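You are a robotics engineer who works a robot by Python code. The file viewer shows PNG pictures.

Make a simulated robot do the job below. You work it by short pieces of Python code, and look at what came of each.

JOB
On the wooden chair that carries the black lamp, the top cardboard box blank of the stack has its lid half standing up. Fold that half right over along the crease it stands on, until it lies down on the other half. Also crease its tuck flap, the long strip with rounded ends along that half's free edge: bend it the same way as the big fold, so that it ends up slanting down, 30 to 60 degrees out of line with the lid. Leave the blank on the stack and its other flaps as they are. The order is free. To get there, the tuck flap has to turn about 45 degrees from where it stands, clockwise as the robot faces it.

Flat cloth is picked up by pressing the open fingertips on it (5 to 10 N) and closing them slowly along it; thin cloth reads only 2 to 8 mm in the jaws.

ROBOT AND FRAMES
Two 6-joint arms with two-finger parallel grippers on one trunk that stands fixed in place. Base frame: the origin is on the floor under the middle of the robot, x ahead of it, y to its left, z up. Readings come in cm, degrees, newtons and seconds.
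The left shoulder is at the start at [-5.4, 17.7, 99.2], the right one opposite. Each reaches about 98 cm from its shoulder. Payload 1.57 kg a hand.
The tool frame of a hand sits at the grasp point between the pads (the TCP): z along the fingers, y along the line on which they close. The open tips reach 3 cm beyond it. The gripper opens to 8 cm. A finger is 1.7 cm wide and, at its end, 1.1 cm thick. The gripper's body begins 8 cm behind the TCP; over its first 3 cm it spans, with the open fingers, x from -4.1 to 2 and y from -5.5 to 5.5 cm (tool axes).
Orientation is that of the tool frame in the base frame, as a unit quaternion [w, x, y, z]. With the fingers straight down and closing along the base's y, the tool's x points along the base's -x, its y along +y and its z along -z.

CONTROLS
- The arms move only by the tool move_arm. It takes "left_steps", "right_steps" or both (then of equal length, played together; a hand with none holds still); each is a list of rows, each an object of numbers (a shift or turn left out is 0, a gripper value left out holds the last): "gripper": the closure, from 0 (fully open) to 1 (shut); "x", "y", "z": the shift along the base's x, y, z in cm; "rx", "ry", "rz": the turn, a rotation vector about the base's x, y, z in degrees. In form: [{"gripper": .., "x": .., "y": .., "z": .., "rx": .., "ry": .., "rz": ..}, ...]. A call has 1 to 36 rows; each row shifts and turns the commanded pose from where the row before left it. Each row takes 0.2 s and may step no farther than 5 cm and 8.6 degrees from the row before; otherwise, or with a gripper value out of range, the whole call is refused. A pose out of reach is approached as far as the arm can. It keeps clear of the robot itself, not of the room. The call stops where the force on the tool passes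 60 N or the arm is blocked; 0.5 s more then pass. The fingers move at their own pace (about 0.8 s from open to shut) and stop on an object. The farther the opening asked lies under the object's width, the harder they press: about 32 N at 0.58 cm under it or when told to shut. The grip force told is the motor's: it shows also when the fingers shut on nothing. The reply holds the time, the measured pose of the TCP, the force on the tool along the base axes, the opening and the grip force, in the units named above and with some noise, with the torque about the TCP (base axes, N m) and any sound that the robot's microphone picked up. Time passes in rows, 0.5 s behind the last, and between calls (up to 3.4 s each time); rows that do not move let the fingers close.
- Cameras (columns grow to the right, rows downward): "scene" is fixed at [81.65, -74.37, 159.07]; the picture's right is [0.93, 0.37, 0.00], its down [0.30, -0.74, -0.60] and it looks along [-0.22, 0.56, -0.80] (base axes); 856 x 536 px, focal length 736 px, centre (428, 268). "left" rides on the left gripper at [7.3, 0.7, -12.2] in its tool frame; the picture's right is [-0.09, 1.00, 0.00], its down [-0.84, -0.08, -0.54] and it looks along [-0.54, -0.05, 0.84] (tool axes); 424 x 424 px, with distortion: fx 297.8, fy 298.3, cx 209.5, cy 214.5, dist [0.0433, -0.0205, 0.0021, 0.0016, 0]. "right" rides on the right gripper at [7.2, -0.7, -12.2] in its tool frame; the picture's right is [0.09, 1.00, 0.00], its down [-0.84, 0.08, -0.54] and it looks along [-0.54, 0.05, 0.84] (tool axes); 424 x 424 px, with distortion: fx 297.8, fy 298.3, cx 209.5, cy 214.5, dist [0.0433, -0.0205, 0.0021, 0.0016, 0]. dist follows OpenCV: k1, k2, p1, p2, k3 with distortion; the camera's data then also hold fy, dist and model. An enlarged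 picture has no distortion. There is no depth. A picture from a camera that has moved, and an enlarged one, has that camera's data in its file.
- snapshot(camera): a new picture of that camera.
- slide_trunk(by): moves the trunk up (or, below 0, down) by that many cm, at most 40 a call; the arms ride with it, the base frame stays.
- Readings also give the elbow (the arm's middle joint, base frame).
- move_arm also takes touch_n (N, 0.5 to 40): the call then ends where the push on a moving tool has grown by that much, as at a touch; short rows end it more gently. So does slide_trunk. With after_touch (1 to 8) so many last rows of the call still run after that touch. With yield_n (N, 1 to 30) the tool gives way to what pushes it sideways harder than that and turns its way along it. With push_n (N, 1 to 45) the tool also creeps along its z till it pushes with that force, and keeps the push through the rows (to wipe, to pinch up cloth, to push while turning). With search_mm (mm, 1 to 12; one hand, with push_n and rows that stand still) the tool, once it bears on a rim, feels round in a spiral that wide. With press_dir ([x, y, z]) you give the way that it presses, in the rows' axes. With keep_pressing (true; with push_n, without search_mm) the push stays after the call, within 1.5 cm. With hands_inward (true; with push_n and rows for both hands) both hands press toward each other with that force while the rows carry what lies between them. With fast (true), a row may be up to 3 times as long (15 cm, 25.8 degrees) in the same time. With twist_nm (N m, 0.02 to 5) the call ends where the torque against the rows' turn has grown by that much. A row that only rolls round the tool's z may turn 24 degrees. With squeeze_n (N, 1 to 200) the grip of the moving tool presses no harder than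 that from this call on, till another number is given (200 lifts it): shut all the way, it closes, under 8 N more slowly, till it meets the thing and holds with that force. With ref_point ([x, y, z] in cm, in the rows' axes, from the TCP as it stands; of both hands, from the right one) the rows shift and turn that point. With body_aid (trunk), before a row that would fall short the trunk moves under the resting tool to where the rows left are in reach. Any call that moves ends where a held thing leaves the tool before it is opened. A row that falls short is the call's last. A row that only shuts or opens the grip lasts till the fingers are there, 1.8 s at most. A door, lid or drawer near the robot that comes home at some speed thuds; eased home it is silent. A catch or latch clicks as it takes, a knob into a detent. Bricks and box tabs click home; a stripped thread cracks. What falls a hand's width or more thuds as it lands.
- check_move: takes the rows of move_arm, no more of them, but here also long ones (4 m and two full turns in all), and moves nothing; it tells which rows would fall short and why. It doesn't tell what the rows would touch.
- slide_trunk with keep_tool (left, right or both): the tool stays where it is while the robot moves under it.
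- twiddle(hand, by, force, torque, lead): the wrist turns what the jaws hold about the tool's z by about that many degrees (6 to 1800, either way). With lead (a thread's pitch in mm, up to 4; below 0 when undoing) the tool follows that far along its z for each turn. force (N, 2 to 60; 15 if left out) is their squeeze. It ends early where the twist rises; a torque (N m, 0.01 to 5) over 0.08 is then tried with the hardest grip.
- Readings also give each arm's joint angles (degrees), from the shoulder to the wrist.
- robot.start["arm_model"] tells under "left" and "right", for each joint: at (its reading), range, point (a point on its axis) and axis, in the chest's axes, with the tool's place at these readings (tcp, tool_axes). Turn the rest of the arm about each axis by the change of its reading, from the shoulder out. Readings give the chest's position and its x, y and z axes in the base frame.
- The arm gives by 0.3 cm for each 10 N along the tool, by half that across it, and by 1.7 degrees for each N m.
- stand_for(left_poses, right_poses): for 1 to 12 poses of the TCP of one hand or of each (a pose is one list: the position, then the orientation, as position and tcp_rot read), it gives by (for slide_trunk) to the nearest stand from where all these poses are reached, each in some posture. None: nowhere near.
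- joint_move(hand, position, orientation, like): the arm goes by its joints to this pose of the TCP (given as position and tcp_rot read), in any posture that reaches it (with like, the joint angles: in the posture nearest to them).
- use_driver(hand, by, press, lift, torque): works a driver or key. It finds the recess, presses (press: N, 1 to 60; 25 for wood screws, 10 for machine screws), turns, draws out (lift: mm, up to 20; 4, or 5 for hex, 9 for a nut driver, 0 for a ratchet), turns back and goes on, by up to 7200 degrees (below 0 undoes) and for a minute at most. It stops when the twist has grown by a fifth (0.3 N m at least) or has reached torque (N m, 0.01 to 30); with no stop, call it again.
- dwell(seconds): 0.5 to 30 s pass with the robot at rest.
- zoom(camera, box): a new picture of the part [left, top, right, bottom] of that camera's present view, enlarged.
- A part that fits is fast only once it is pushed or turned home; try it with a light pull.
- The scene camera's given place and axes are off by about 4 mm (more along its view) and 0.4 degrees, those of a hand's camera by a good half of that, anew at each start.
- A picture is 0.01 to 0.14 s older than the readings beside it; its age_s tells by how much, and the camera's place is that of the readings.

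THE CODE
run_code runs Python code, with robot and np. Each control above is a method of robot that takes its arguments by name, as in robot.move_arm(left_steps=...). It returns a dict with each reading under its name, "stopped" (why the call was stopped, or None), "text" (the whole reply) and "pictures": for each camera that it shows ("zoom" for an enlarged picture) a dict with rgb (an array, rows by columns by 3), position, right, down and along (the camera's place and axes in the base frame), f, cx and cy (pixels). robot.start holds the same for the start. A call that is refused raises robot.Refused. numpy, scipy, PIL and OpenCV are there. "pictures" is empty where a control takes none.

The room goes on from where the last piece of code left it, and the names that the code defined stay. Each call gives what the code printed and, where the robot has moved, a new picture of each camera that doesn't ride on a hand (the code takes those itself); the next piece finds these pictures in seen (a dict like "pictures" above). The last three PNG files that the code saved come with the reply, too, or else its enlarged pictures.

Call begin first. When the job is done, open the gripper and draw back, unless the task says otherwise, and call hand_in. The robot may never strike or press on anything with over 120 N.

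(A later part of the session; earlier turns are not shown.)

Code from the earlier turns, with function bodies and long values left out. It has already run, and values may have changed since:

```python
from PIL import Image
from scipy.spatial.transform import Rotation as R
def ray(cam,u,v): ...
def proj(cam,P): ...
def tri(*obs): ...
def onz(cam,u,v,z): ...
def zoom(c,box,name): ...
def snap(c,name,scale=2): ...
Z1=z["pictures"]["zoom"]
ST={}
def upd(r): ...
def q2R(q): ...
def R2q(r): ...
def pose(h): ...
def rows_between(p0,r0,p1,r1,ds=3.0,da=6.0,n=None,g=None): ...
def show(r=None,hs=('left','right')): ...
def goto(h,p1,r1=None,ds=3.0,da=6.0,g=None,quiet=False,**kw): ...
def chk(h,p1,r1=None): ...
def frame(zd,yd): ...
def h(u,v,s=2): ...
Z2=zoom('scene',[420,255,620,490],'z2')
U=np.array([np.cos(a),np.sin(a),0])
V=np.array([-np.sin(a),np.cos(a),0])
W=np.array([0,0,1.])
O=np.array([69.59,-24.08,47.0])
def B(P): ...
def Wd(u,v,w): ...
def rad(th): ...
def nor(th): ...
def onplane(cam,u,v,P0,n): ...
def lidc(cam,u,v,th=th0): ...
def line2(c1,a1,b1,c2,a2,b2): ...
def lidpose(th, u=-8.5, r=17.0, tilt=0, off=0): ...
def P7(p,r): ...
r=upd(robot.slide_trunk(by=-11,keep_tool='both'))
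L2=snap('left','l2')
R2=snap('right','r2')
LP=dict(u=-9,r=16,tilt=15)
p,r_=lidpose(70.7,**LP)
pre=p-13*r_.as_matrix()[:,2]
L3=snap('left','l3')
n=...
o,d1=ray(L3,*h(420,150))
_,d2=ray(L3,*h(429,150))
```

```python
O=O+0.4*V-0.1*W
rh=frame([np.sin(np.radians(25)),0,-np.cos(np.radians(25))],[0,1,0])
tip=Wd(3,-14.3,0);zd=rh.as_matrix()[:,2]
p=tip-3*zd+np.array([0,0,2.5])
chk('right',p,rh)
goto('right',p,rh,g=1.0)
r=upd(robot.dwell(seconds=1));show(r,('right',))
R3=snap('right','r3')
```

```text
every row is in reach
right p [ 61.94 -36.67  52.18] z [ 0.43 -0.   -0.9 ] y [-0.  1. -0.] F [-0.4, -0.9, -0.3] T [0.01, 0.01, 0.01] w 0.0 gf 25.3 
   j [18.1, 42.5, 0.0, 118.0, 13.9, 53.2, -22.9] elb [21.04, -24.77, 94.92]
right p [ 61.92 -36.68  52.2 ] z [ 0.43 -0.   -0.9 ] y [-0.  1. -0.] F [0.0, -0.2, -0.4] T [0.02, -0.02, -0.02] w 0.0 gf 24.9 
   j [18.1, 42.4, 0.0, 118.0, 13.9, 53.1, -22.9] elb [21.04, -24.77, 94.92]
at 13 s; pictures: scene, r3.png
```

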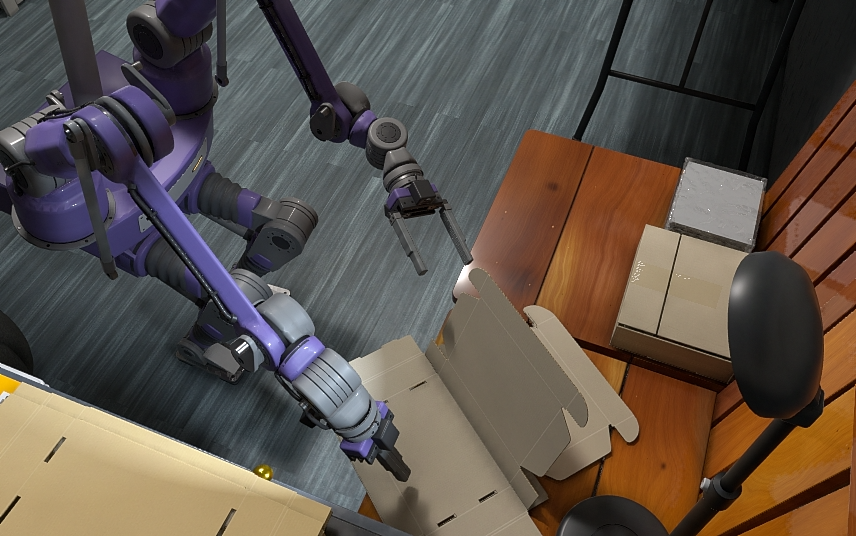

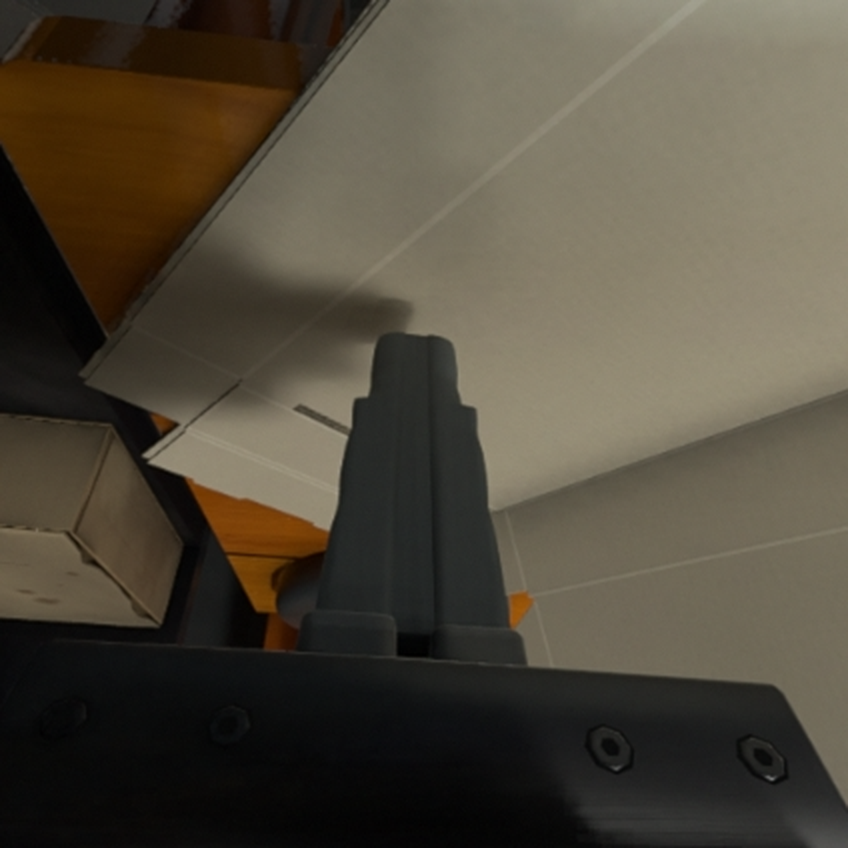

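```python
r=upd(robot.move_arm(right_steps=[dict(z=-0.15)]*22,touch_n=2.5));show(r,('right',))
r=upd(robot.dwell(seconds=1));show(r,('right',))
p,rr=pose('right');m=rr.as_matrix();print('tip',p+3*m[:,2],'lowest corner',p+3*m[:,2]+0.85*m[:,0])
p,r_=lidpose(70.5,**LP)
goto('left',p,r_,ds=1.5,g=0.4)
L4=snap('left','l4');Z3=zoom('scene',[340,200,640,480],'z3')
```

```text
STOPPED stopped in row 17 (right hand): the force on the tool changed by as much as was asked; the commanded pose now lies on the row's line, as far along as the tool got
right p [ 62.15 -36.82  49.8 ] z [ 0.43 -0.   -0.9 ] y [-0.  1. -0.] F [0.0, 0.2, 0.5] T [0.0, -0.03, -0.03] w 0.0 gf 24.9 
   j [18.0, 45.5, 0.0, 120.2, 13.9, 53.1, -22.8] elb [21.74, -25.25, 93.45]
right p [ 62.15 -36.82  49.8 ] z [ 0.43 -0.   -0.9 ] y [-0.  1. -0.] F [-0.2, 0.6, -0.5] T [0.01, -0.01, 0.02] w 0.0 gf 24.9 
   j [18.0, 45.5, 0.0, 120.2, 13.9, 53.1, -22.8] elb [21.74, -25.25, 93.45]
tip [ 63.43 -36.83  47.09] lowest corner [ 62.66 -36.83  46.72]
left p [ 66.26 -14.07  61.94] z [ 0.7  -0.67 -0.25] y [ 0.59  0.74 -0.33] F [0.8, 0.4, 0.1] T [0.0, 0.0, -0.02] w 4.8 gf 0.0 
   j [-16.6, 45.3, 0.0, 126.1, 80.3, 25.8, -70.5] elb [21.98, 10.48, 93.59]
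z3 (536, 856, 3)
at 20 s; pictures: scene, l4.png, z3.png
```

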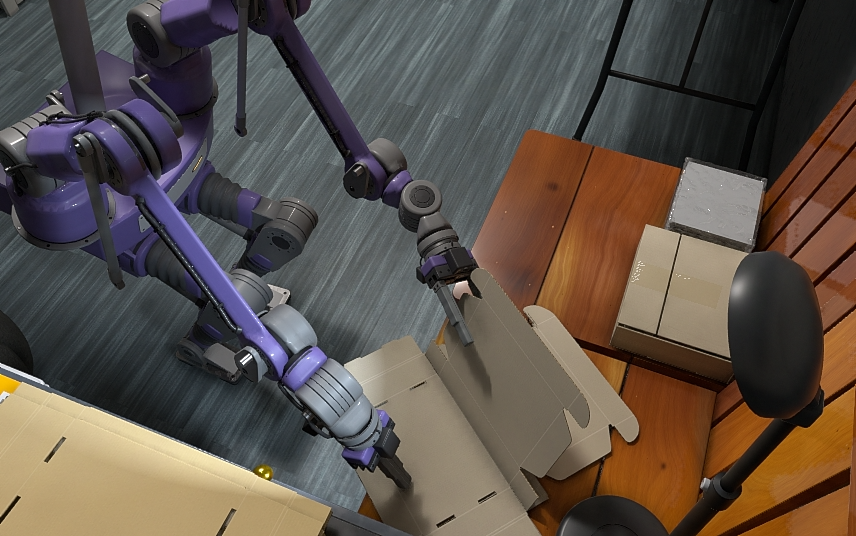

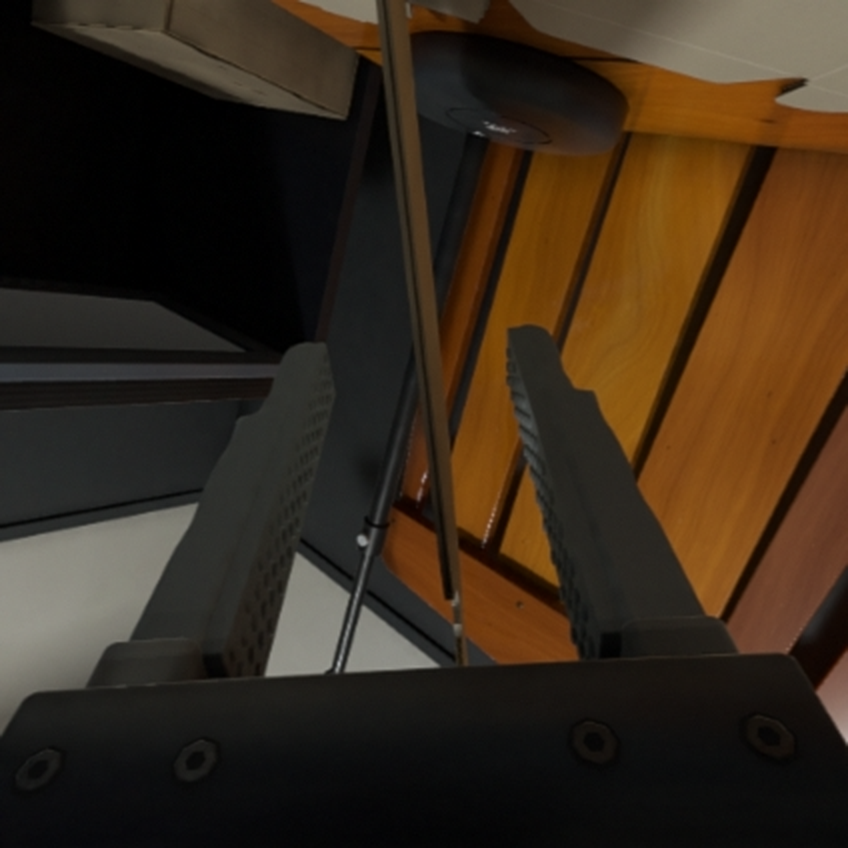

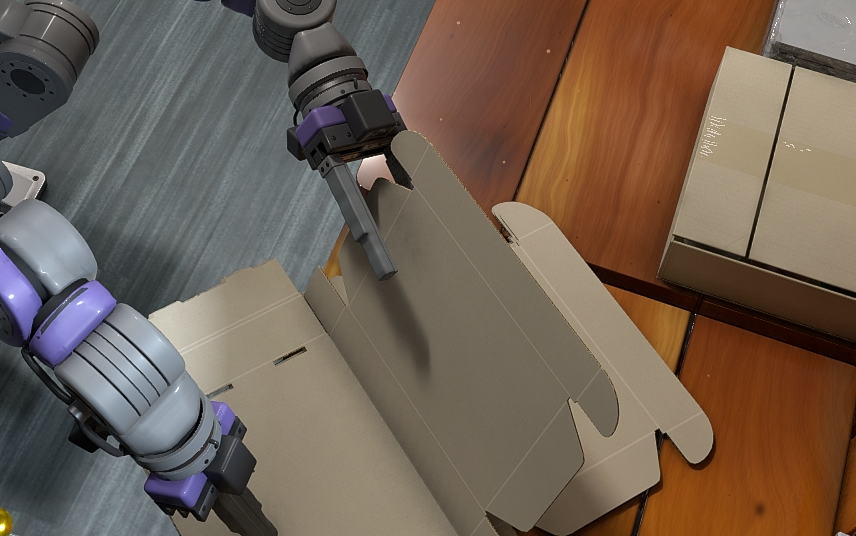

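```python
O=O+0.2*V;O[2]=46.8
r=upd(robot.move_arm(right_steps=[{}]*5,push_n=5,press_dir=[0,0,-1],keep_pressing=True));show(r,('right',));print(r['text'])
p,r_=lidpose(70.5,**LP)
goto('left',p,r_,ds=0.2)
r=upd(robot.move_arm(left_steps=[dict(gripper=g) for g in (0.55,0.7,0.8,0.87,0.92,0.96,1.0,1.0,1.0,1.0)],squeeze_n=20));show(r)
L5=snap('left','l5');R5=snap('right','r5')
```

```text
right p [ 62.14 -36.82  49.78] z [ 0.43 -0.   -0.9 ] y [-0.  1. -0.] F [1.1, -0.8, 5.1] T [0.0, -0.07, -0.03] w 0.0 gf 25.4 
   j [18.0, 45.5, 0.0, 120.3, 13.9, 53.0, -22.9] elb [21.74, -25.25, 93.45]
time: 21.5
left_position: [66.15, -14.12, 61.93]
left_tcp_rot: [0.52, 0.16, 0.773, -0.325]
left_contact_force: [0.4, -0.5, 0.0]
left_mean force: [-0.27, 0.21, -0.33]
left_wrist_torque: [-0.02, -0.01, 0.04]
left_width: 4.8
left_grip_force: 0.1
left_joint angles: [-16.6, 45.3, 0.0, 126.2, 80.3, 25.7, -70.5]
left_elbow: [21.74, 10.68, 93.64]
right_position: [62.14, -36.82, 49.78]
right_tcp_rot: [0.219, -0.002, 0.976, -0.002]
right_contact_force: [1.1, -0.8, 5.1]
right_mean force: [0.5, 0.08, 4.13]
right_still pressing with: 5
right_wrist_torque: [0.0, -0.07, -0.03]
right_width: 0.0
right_grip_force: 25.4
right_joint angles: [18.0, 45.5, 0.0, 120.3, 13.9, 53.0, -22.9]
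right_elbow: [21.74, -25.25, 93.45]
right joints allow a turn about the tool's z of: [190.0, -150.0]
trunk travel left (down, up): [-4.6, 28.2]
chest position: [-9.33, 0.07, 76.49]
chest axes: [[0.9713, 0.0, -0.2378], [0.0, 1.0, -0.0002], [0.2378, 0.0002, 0.9713]]
left p [ 66.34 -13.7   61.91] z [ 0.7  -0.67 -0.24] y [ 0.59  0.74 -0.33] F [0.1, -1.1, 0.7] T [0.03, 0.01, 0.02] w 4.8 gf 0.1 
   j [-16.2, 45.4, 0.0, 126.3, 81.0, 26.0, -71.6] elb [22.23, 10.46, 93.56]
left p [ 66.29 -13.72  61.9 ] z [ 0.7  -0.67 -0.24] y [ 0.59  0.73 -0.34] F [1.2, -1.6, 1.8] T [-0.17, 0.13, -0.08] w 0.15 gf 18.6 
   j [-16.1, 45.6, 0.0, 126.4, 81.7, 26.5, -71.7] elb [21.9, 10.88, 93.51]
right p [ 62.14 -36.82  49.78] z [ 0.43 -0.   -0.9 ] y [-0.  1. -0.] F [0.2, -0.2, 4.4] T [-0.02, -0.05, -0.01] w 0.0 gf 25.1 
   j [18.0, 45.5, 0.0, 120.3, 13.9, 53.0, -22.9] elb [21.74, -25.25, 93.45]
at 26 s; pictures: scene, l5.png, r5.png
```

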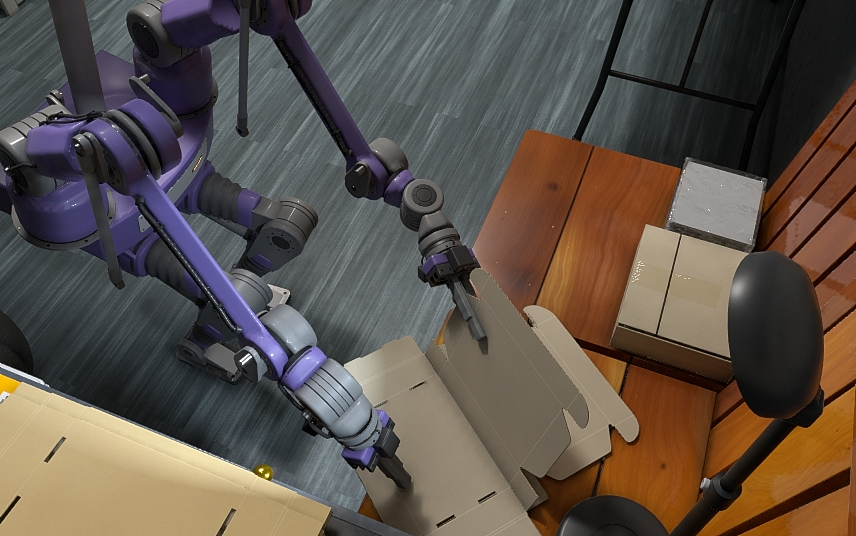

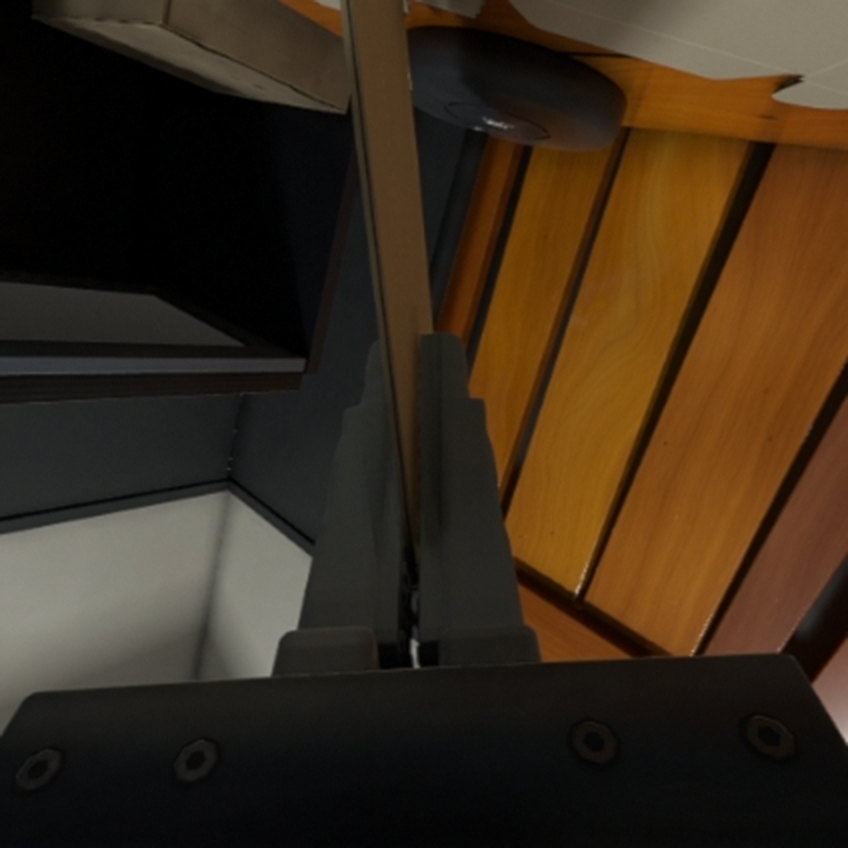

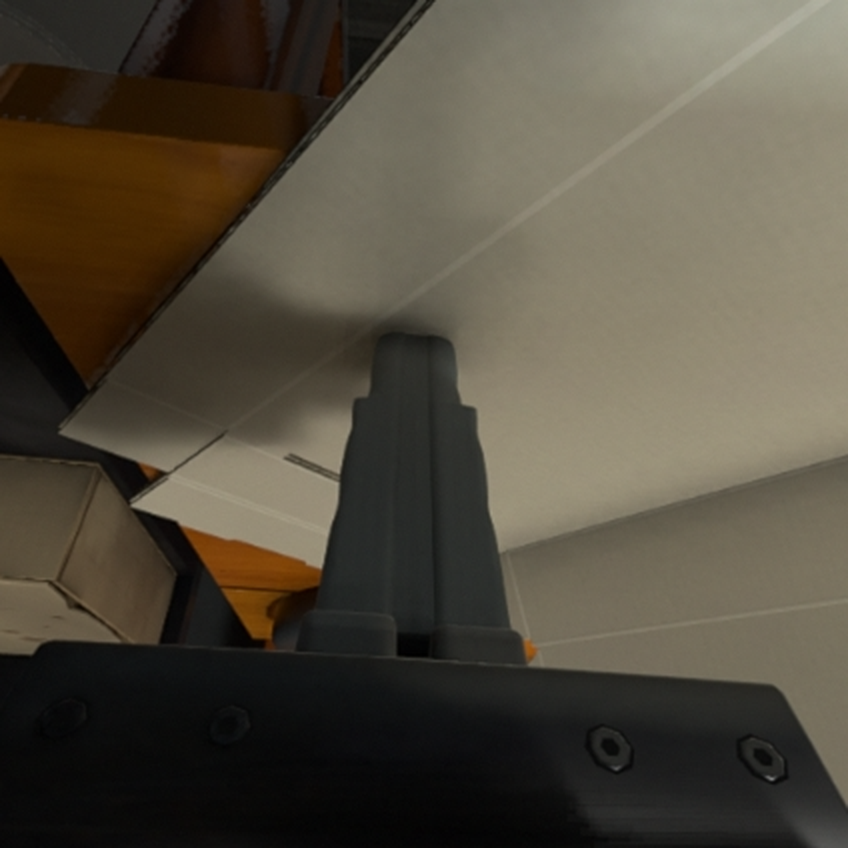

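```python
def arc_rows(h,C,axis,dth,step=2.5,extra=np.zeros(3)):
    p,rr=pose(h);n=int(np.ceil(abs(dth)/step));rv=np.array(axis)*dth/n;Q=R.from_rotvec(rv,degrees=True);rows=[]
    for i in range(n):
        p1=C+Q.apply(p-C);d=p1-p+np.array(extra)/n;p=p1
        rows.append(dict(x=float(d[0]),y=float(d[1]),z=float(d[2]),rx=float(rv[0]),ry=float(rv[1]),rz=float(rv[2])))
    return rows
def lth():
    y=pose('left')[1].as_matrix()[:,1];n=-y
    return np.degrees(np.arctan2(-(n@V),n@W))%360
def feel(t=1.0):
    r=upd(robot.dwell(seconds=t));out={}
    for hh in('left','right'):
        F=np.array(r.get(hh+'_mean force',r[hh+'_contact_force']));T=np.array(r[hh+'_wrist_torque']);p=pose(hh)[0]
        print(hh,'B',B(p),'F uvw',np.array([F@U,F@V,F@W]),'T uvw',np.array([T@U,T@V,T@W]),'M hinge %.3f'%((T+np.cross((p-O)/100,F))@U),'w',r[hh+'_width']);out[hh]=F
    print('lid by hand %.1f'%lth());return out
feel()
r=upd(robot.move_arm(left_steps=arc_rows('left',O,U,15)));print(r['stopped']);feel()
L6=snap('left','l6');R6=snap('right','r6')
```

```text
left B [-9.    5.32 15.12] F uvw [ 1.55 -1.    2.14] T uvw [-0.18 -0.03 -0.06] M hinge 0.084 w 0.15
right B [  2.1  -15.2    2.99] F uvw [0.19 0.52 4.92] T uvw [ 0.02 -0.02 -0.01] M hinge -0.745 w 0.0
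lid by hand 70.3
None
left B [-9.14  1.24 15.99] F uvw [-1.23  0.63  2.94] T uvw [0.11 0.05 0.02] M hinge 0.048 w 0.15
right B [  2.1  -15.2    2.99] F uvw [-0.51 -1.52  4.36] T uvw [-0.01 -0.02  0.  ] M hinge -0.627 w 0.0
lid by hand 86.0
at 30 s; pictures: scene, l6.png, r6.png
```

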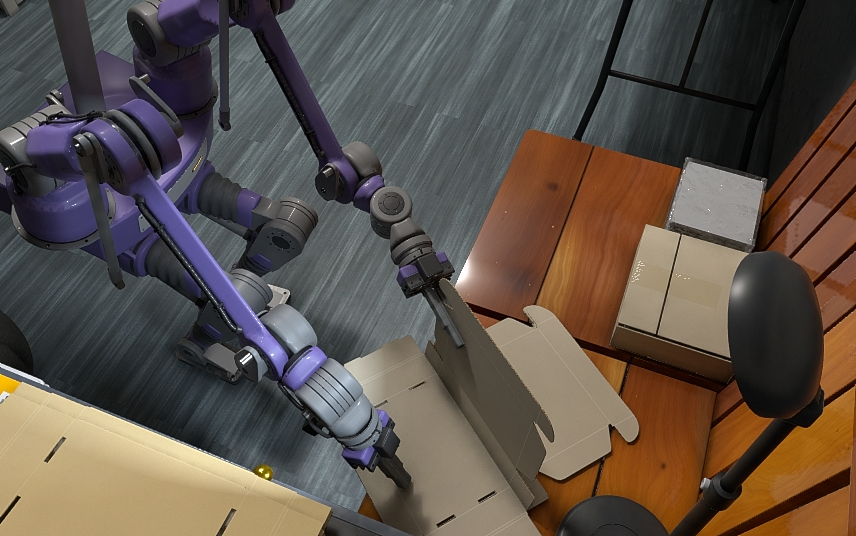

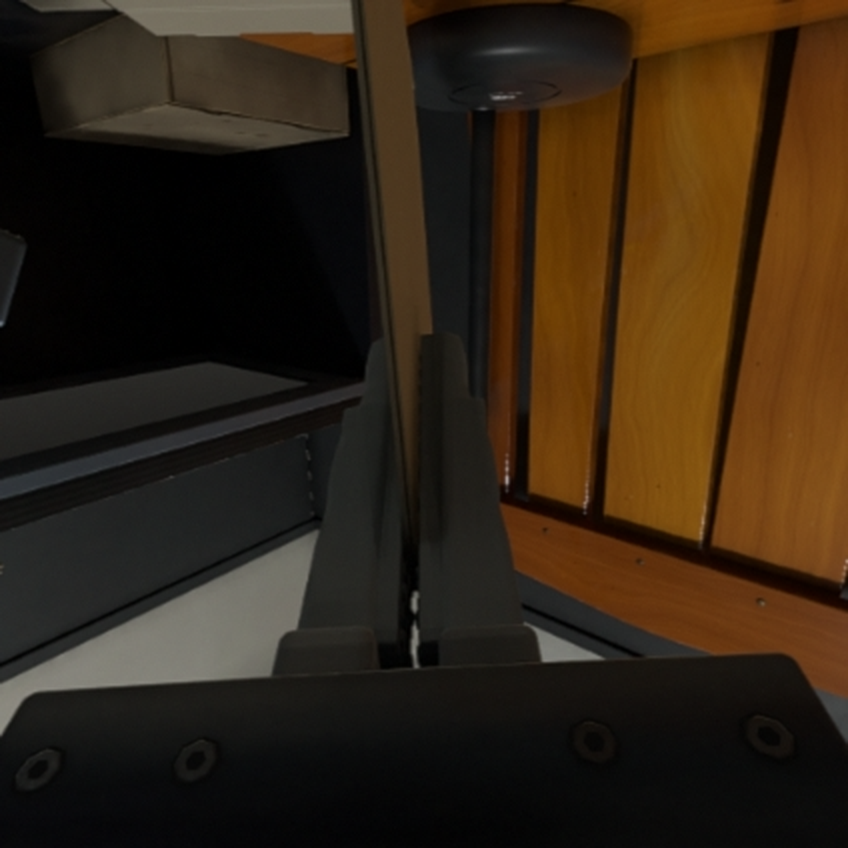

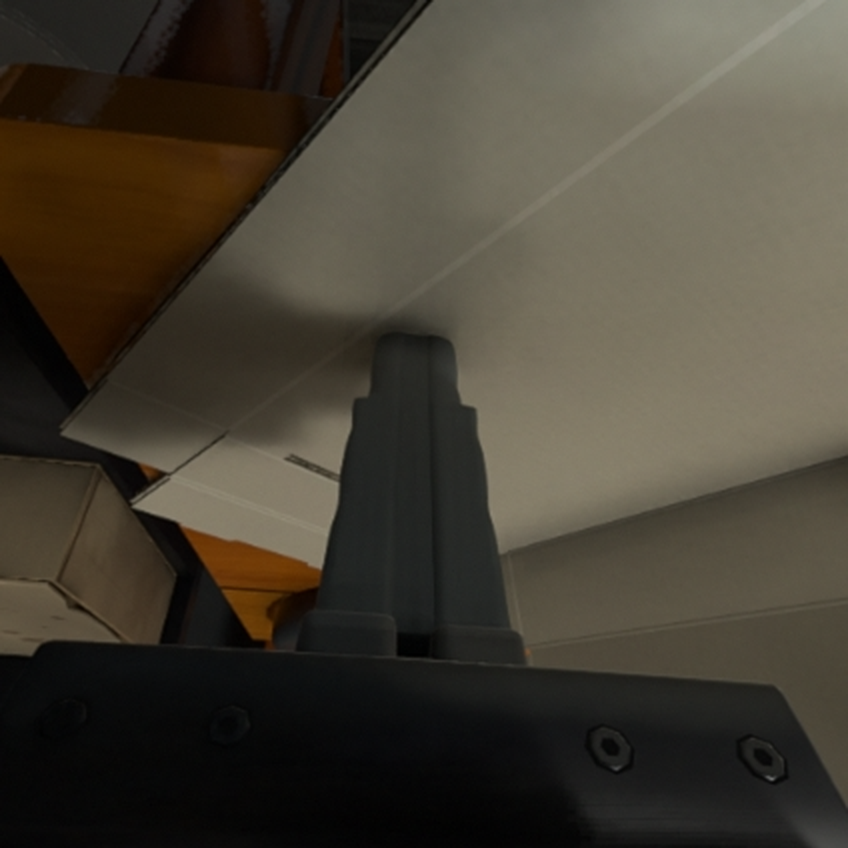

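```python
from PIL import ImageDraw
def model(th,fl=0,mid=0):
    # returns polylines
    M=O+4.75*rad(th);T=M+15.45*rad(th+mid)
    f=lambda u,r:O+u*U+r*rad(th)
    g=lambda u,r:M+u*U+(r-4.75)*rad(th+mid)
    k=lambda u,s:T+u*U+s*rad(th+mid+fl)
    return [[f(-11.1,0),f(11.1,0)],[f(-15.5,0),f(-15.5,4.6),f(15.5,4.6),f(15.5,0)],
      [g(-10.6,4.75),g(-10.6,20.2),g(10.6,20.2),g(10.6,4.75)],[g(-10.6,4.75),g(-14.2,7.6),g(-14.2,17.6),g(-10.6,20.2)],[g(10.6,4.75),g(14.2,7.6),g(14.2,17.6),g(10.6,20.2)],
      [k(-14.5,0.4),k(-14.5,2),k(-11.15,4.6),k(11.15,4.6),k(14.5,2),k(14.5,0.4)],[k(-11.15,0),k(-11.15,4.6)],[k(11.15,0),k(11.15,4.6)]]
def overlay(cam,lines,name,scale=1,col=(255,0,0)):
    im=Image.fromarray(cam['rgb']);im=im.resize((im.width*scale,im.height*scale),Image.LANCZOS);d=ImageDraw.Draw(im)
    for L in lines:
        L=np.array(L);Pp=np.concatenate([np.linspace(L[i],L[i+1],12) for i in range(len(L)-1)])
        ok=(Pp-cam['position'])@cam['along']>2
        q=(proj(cam,Pp[ok])+.5)*scale-.5 if ok.any() else []
        for x,y in q: d.ellipse([x-1,y-1,x+1,y+1],fill=col)
    im.save(name+'.png')
Z4=zoom('scene',[380,260,620,520],'z4')
overlay(Z4,model(85.6),'z4o',2);overlay(R6,model(85.6),'r6o',2);overlay(R5,model(70.5),'r5o',2)
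```

```text
z4 (536, 856, 3)
at 30 s; pictures: z4o.png, r6o.png, r5o.png
```

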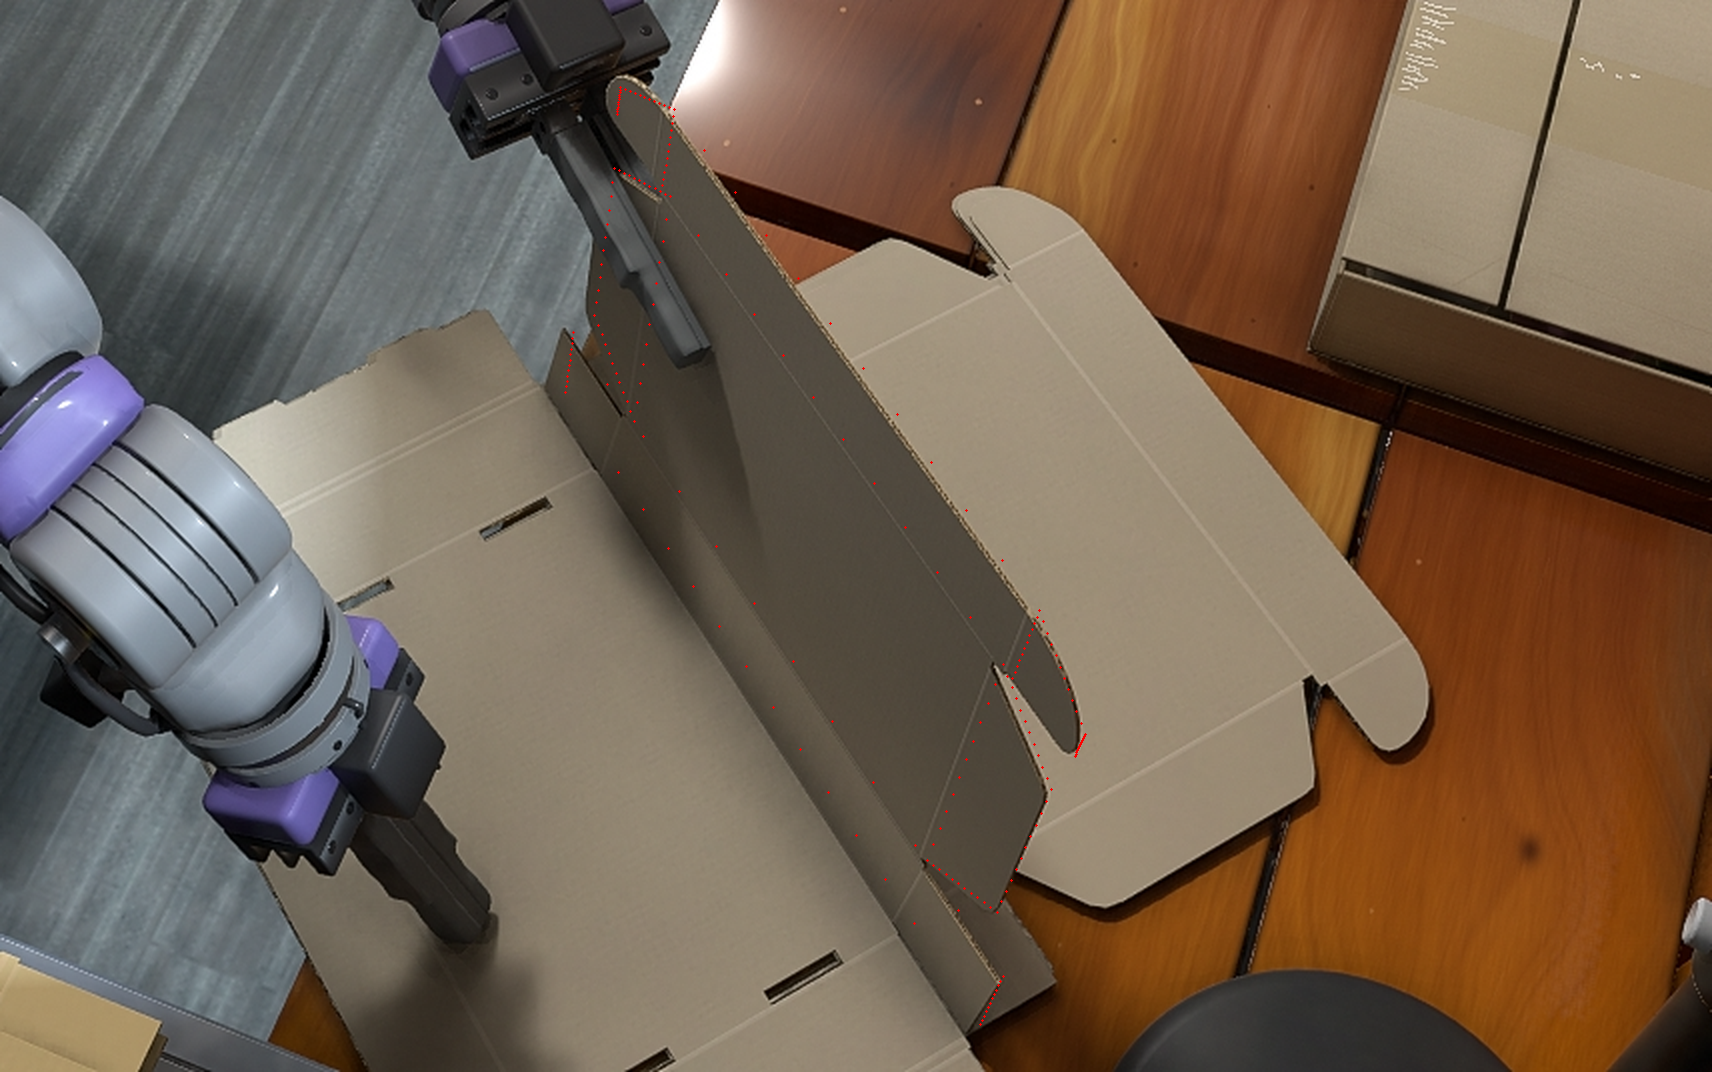

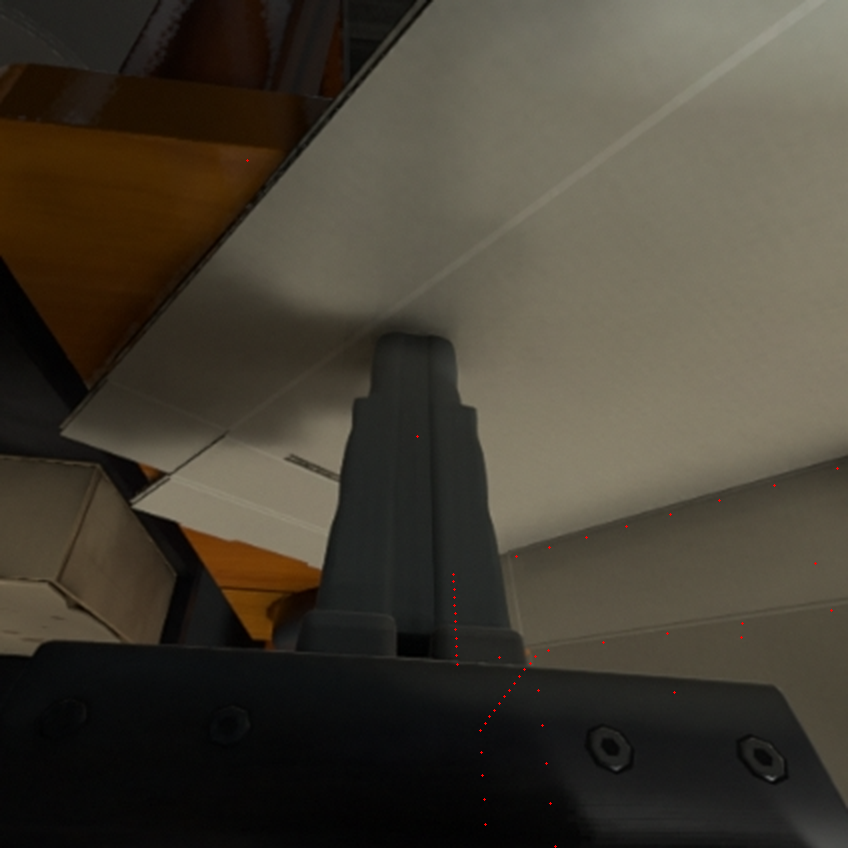

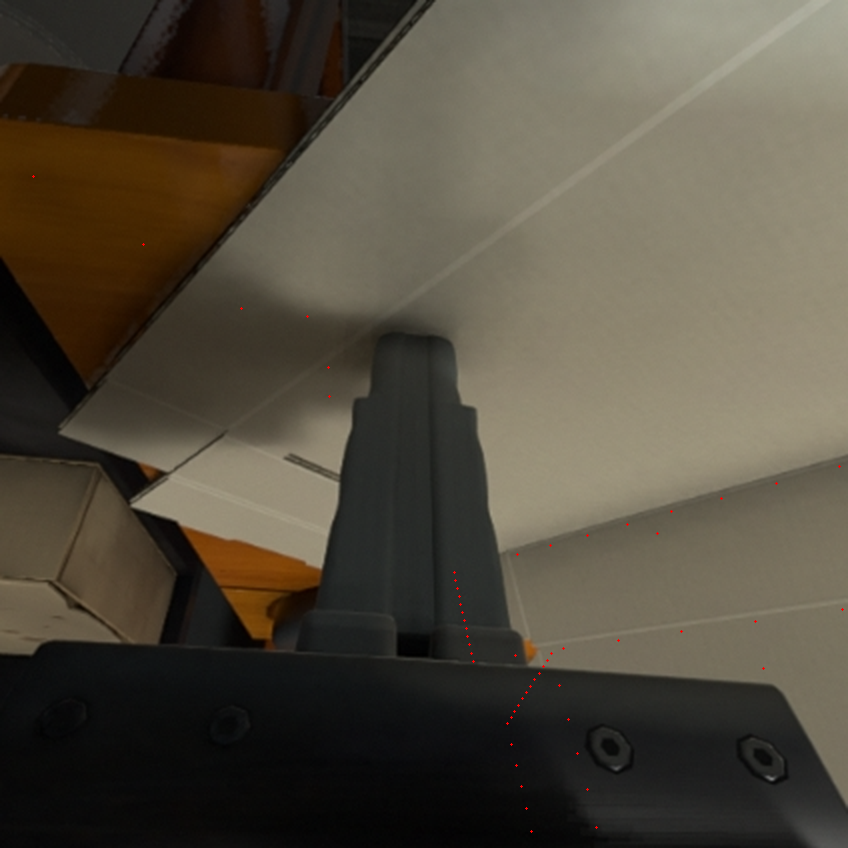

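```python
for i in range(2):
    r=upd(robot.move_arm(left_steps=arc_rows('left',O,U,14.5,extra=0.07*rad(lth()))));print(r['stopped']);feel()
L7=snap('left','l7');R7=snap('right','r7')
Z5=zoom('scene',[320,260,620,530],'z5')
overlay(Z5,model(lth()),'z5',2)
```

```text
None
left B [-9.1  -2.7  16.01] F uvw [-1.65  0.37  6.12] T uvw [0.19 0.21 0.05] M hinge -0.037 w 0.15
right B [  2.1  -15.19   2.99] F uvw [1.41 0.33 4.66] T uvw [ 0.05 -0.05  0.01] M hinge -0.666 w 0.0
lid by hand 100.4
None
left B [-9.14 -6.   14.88] F uvw [0.47 0.68 5.54] T uvw [0.4  0.11 0.39] M hinge -0.037 w 0.17
right B [  1.92 -15.23   2.95] F uvw [-0.92 -1.8   4.18] T uvw [-0.03  0.03  0.  ] M hinge -0.617 w 0.0
lid by hand 115.6
z5 (536, 856, 3)
at 36 s; pictures: scene, l7.png, r7.png, z5.png
```

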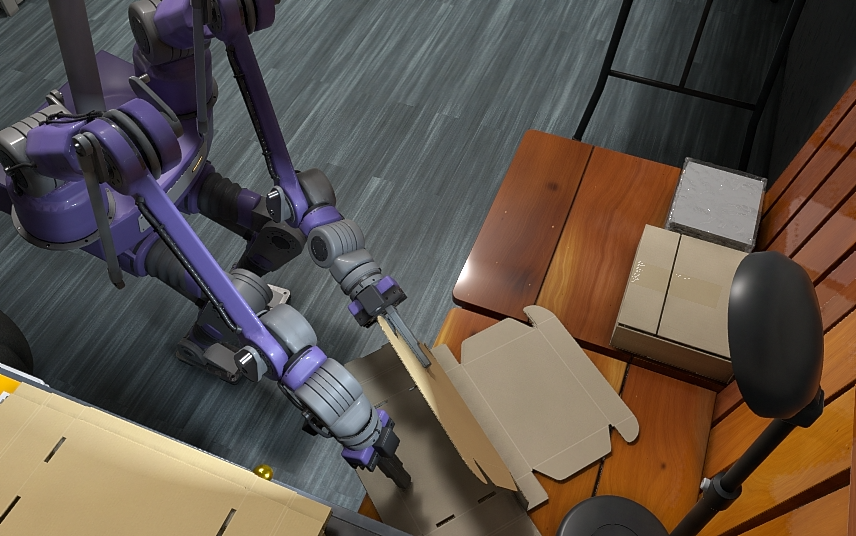

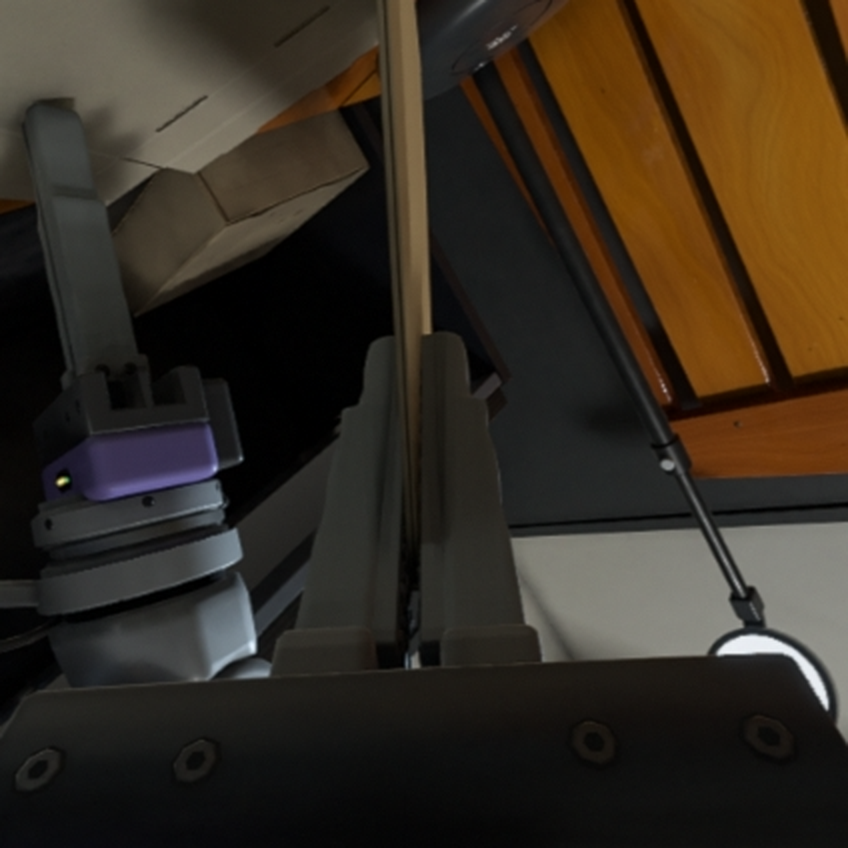

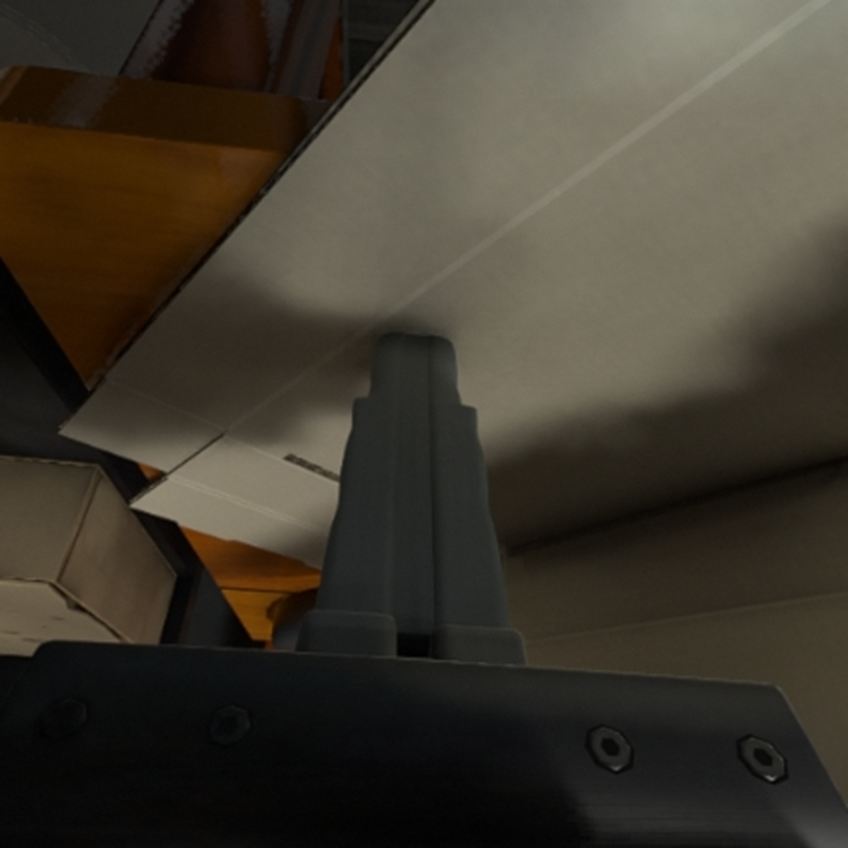

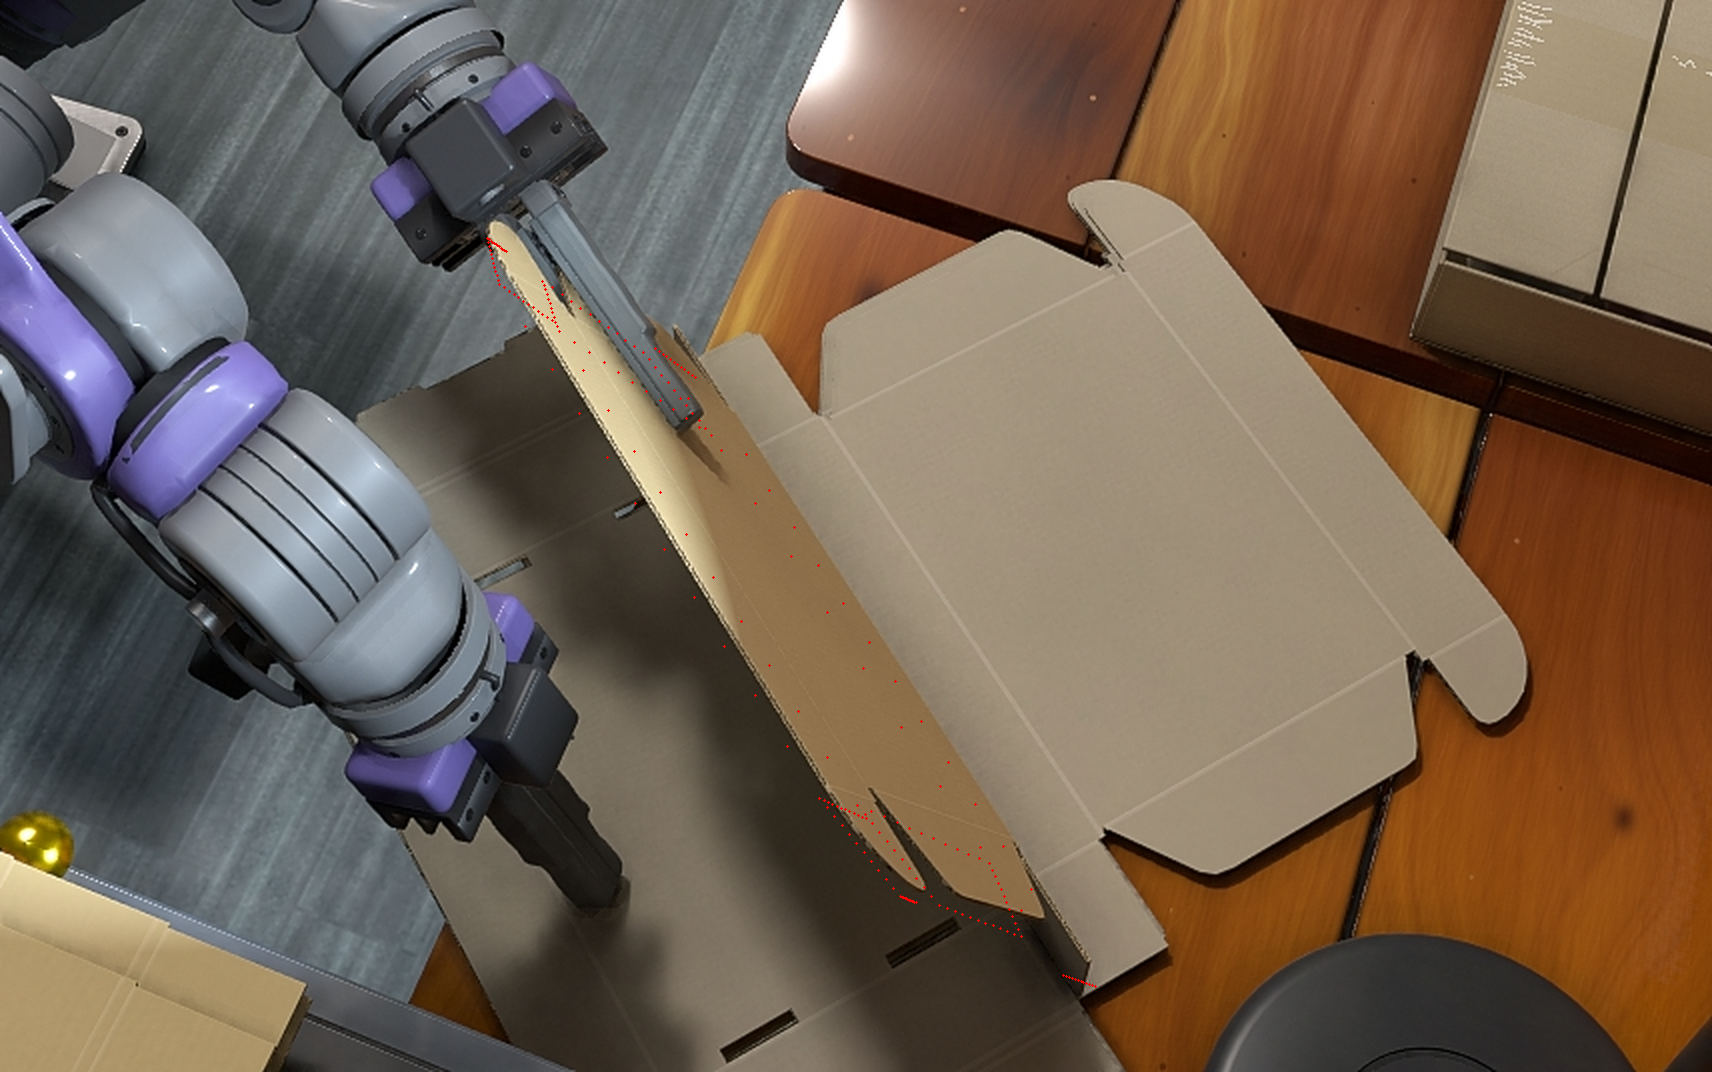

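```python
show()
print(ST['text'])
for t in (105,110,115,120,135):
    print(t);chk('left',*lidpose(t,u=-9,r=16.2,tilt=15))
p,rr=pose('left');print((rr*lidpose(115.6,**LP)[1].inv()).as_rotvec(degrees=True))
```

```text
left p [ 59.08 -22.61  61.68] z [ 0.82 -0.52 -0.23] y [0.57 0.7  0.43] F [0.7, 0.5, 5.4] T [0.38, -0.16, 0.39] w 0.17 gf 19.9 
   j [-30.9, 43.8, 0.0, 134.9, 16.8, 1.6, -50.4] elb [19.06, 5.9, 94.86]
right p [ 61.97 -36.72  49.75] z [ 0.43 -0.   -0.9 ] y [-0.    1.   -0.01] F [-2.1, -0.6, 4.3] T [-0.01, 0.04, 0.0] w 0.0 gf 25.0 
   j [18.0, 45.5, 0.0, 120.3, 13.8, 53.1, -22.7] elb [22.03, -24.93, 93.45]
time: 35.7
left_position: [59.08, -22.61, 61.68]
left_tcp_rot: [0.62, 0.384, 0.683, -0.033]
left_contact_force: [0.7, 0.5, 5.4]
left_mean force: [0.79, 0.24, 5.54]
left_wrist_torque: [0.38, -0.16, 0.39]
left_width: 0.17
left_grip_force: 19.9
left_joint angles: [-30.9, 43.8, 0.0, 134.9, 16.8, 1.6, -50.4]
left_elbow: [19.06, 5.9, 94.86]
right_position: [61.97, -36.72, 49.75]
right_tcp_rot: [0.218, -0.002, 0.976, -0.003]
right_contact_force: [-2.1, -0.6, 4.3]
right_mean force: [-1.84, -0.83, 4.18]
right_still pressing with: 5
right_wrist_torque: [-0.01, 0.04, 0.0]
right_width: 0.0
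right_grip_force: 25.0
right_joint angles: [18.0, 45.5, 0.0, 120.3, 13.8, 53.1, -22.7]
right_elbow: [22.03, -24.93, 93.45]
trunk travel left (down, up): [-4.6, 28.2]
chest position: [-9.36, 0.08, 76.49]
chest axes: [[0.9714, -0.0001, -0.2374], [0.0, 1.0, -0.0003], [0.2374, 0.0003, 0.9714]]
105
every row is in reach
110
every row is in reach
115
every row is in reach
120
left hand would fall short: row 1 (row 1: the arm can't take that pose from this posture; short by 2.0 cm and 4.0 degrees; another posture of the arm reaches the last pose; with body_aid the robot looks for a place from which the rows are in reach)
135
left hand would fall short: row 1, 2, 3 (row 1: the arm can't take that pose from this posture; short by 1.9 cm and 6.0 degrees; another posture of the arm reaches the last pose; with body_aid the robot looks for a place from which the rows are in reach)
[-0.22 -0.2  -0.43]
at 36 s; pictures: scene
```

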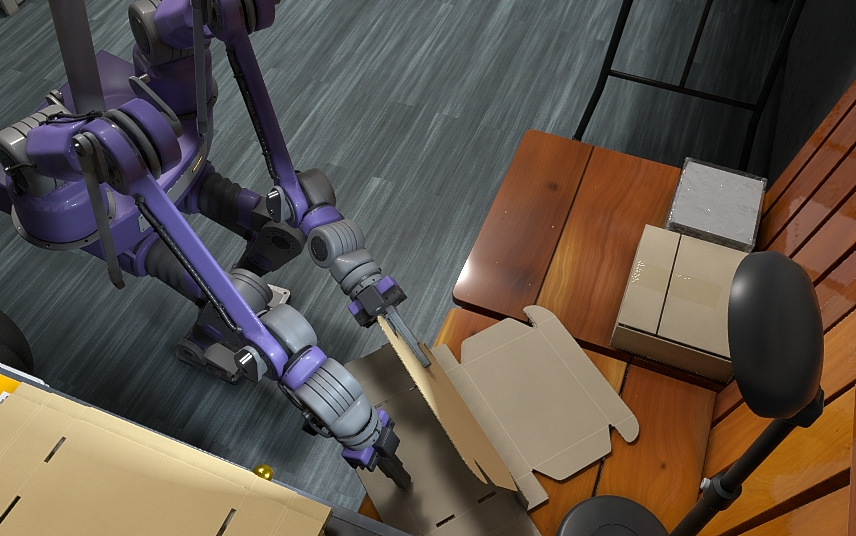

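```python
r=upd(robot.move_arm(left_steps=[dict(gripper=g) for g in (0.95,0.9,0.8,0.7,0.6,0.5,0.5,0.5)]));feel()
L8=snap('left','l8');R8=snap('right','r8')
Z6=zoom('scene',[320,260,620,530],'z6')
overlay(Z6,model(105),'z6',2)
```

```text
left B [-9.08 -5.71 14.87] F uvw [-0.04 -0.27 -0.25] T uvw [0.02 0.02 0.01] M hinge 0.078 w 4.03
right B [  1.93 -15.21   2.94] F uvw [-0.75 -0.93  4.85] T uvw [0.   0.   0.01] M hinge -0.711 w 0.0
lid by hand 116.2
z6 (536, 856, 3)
at 39 s; pictures: scene, l8.png, r8.png, z6.png
```

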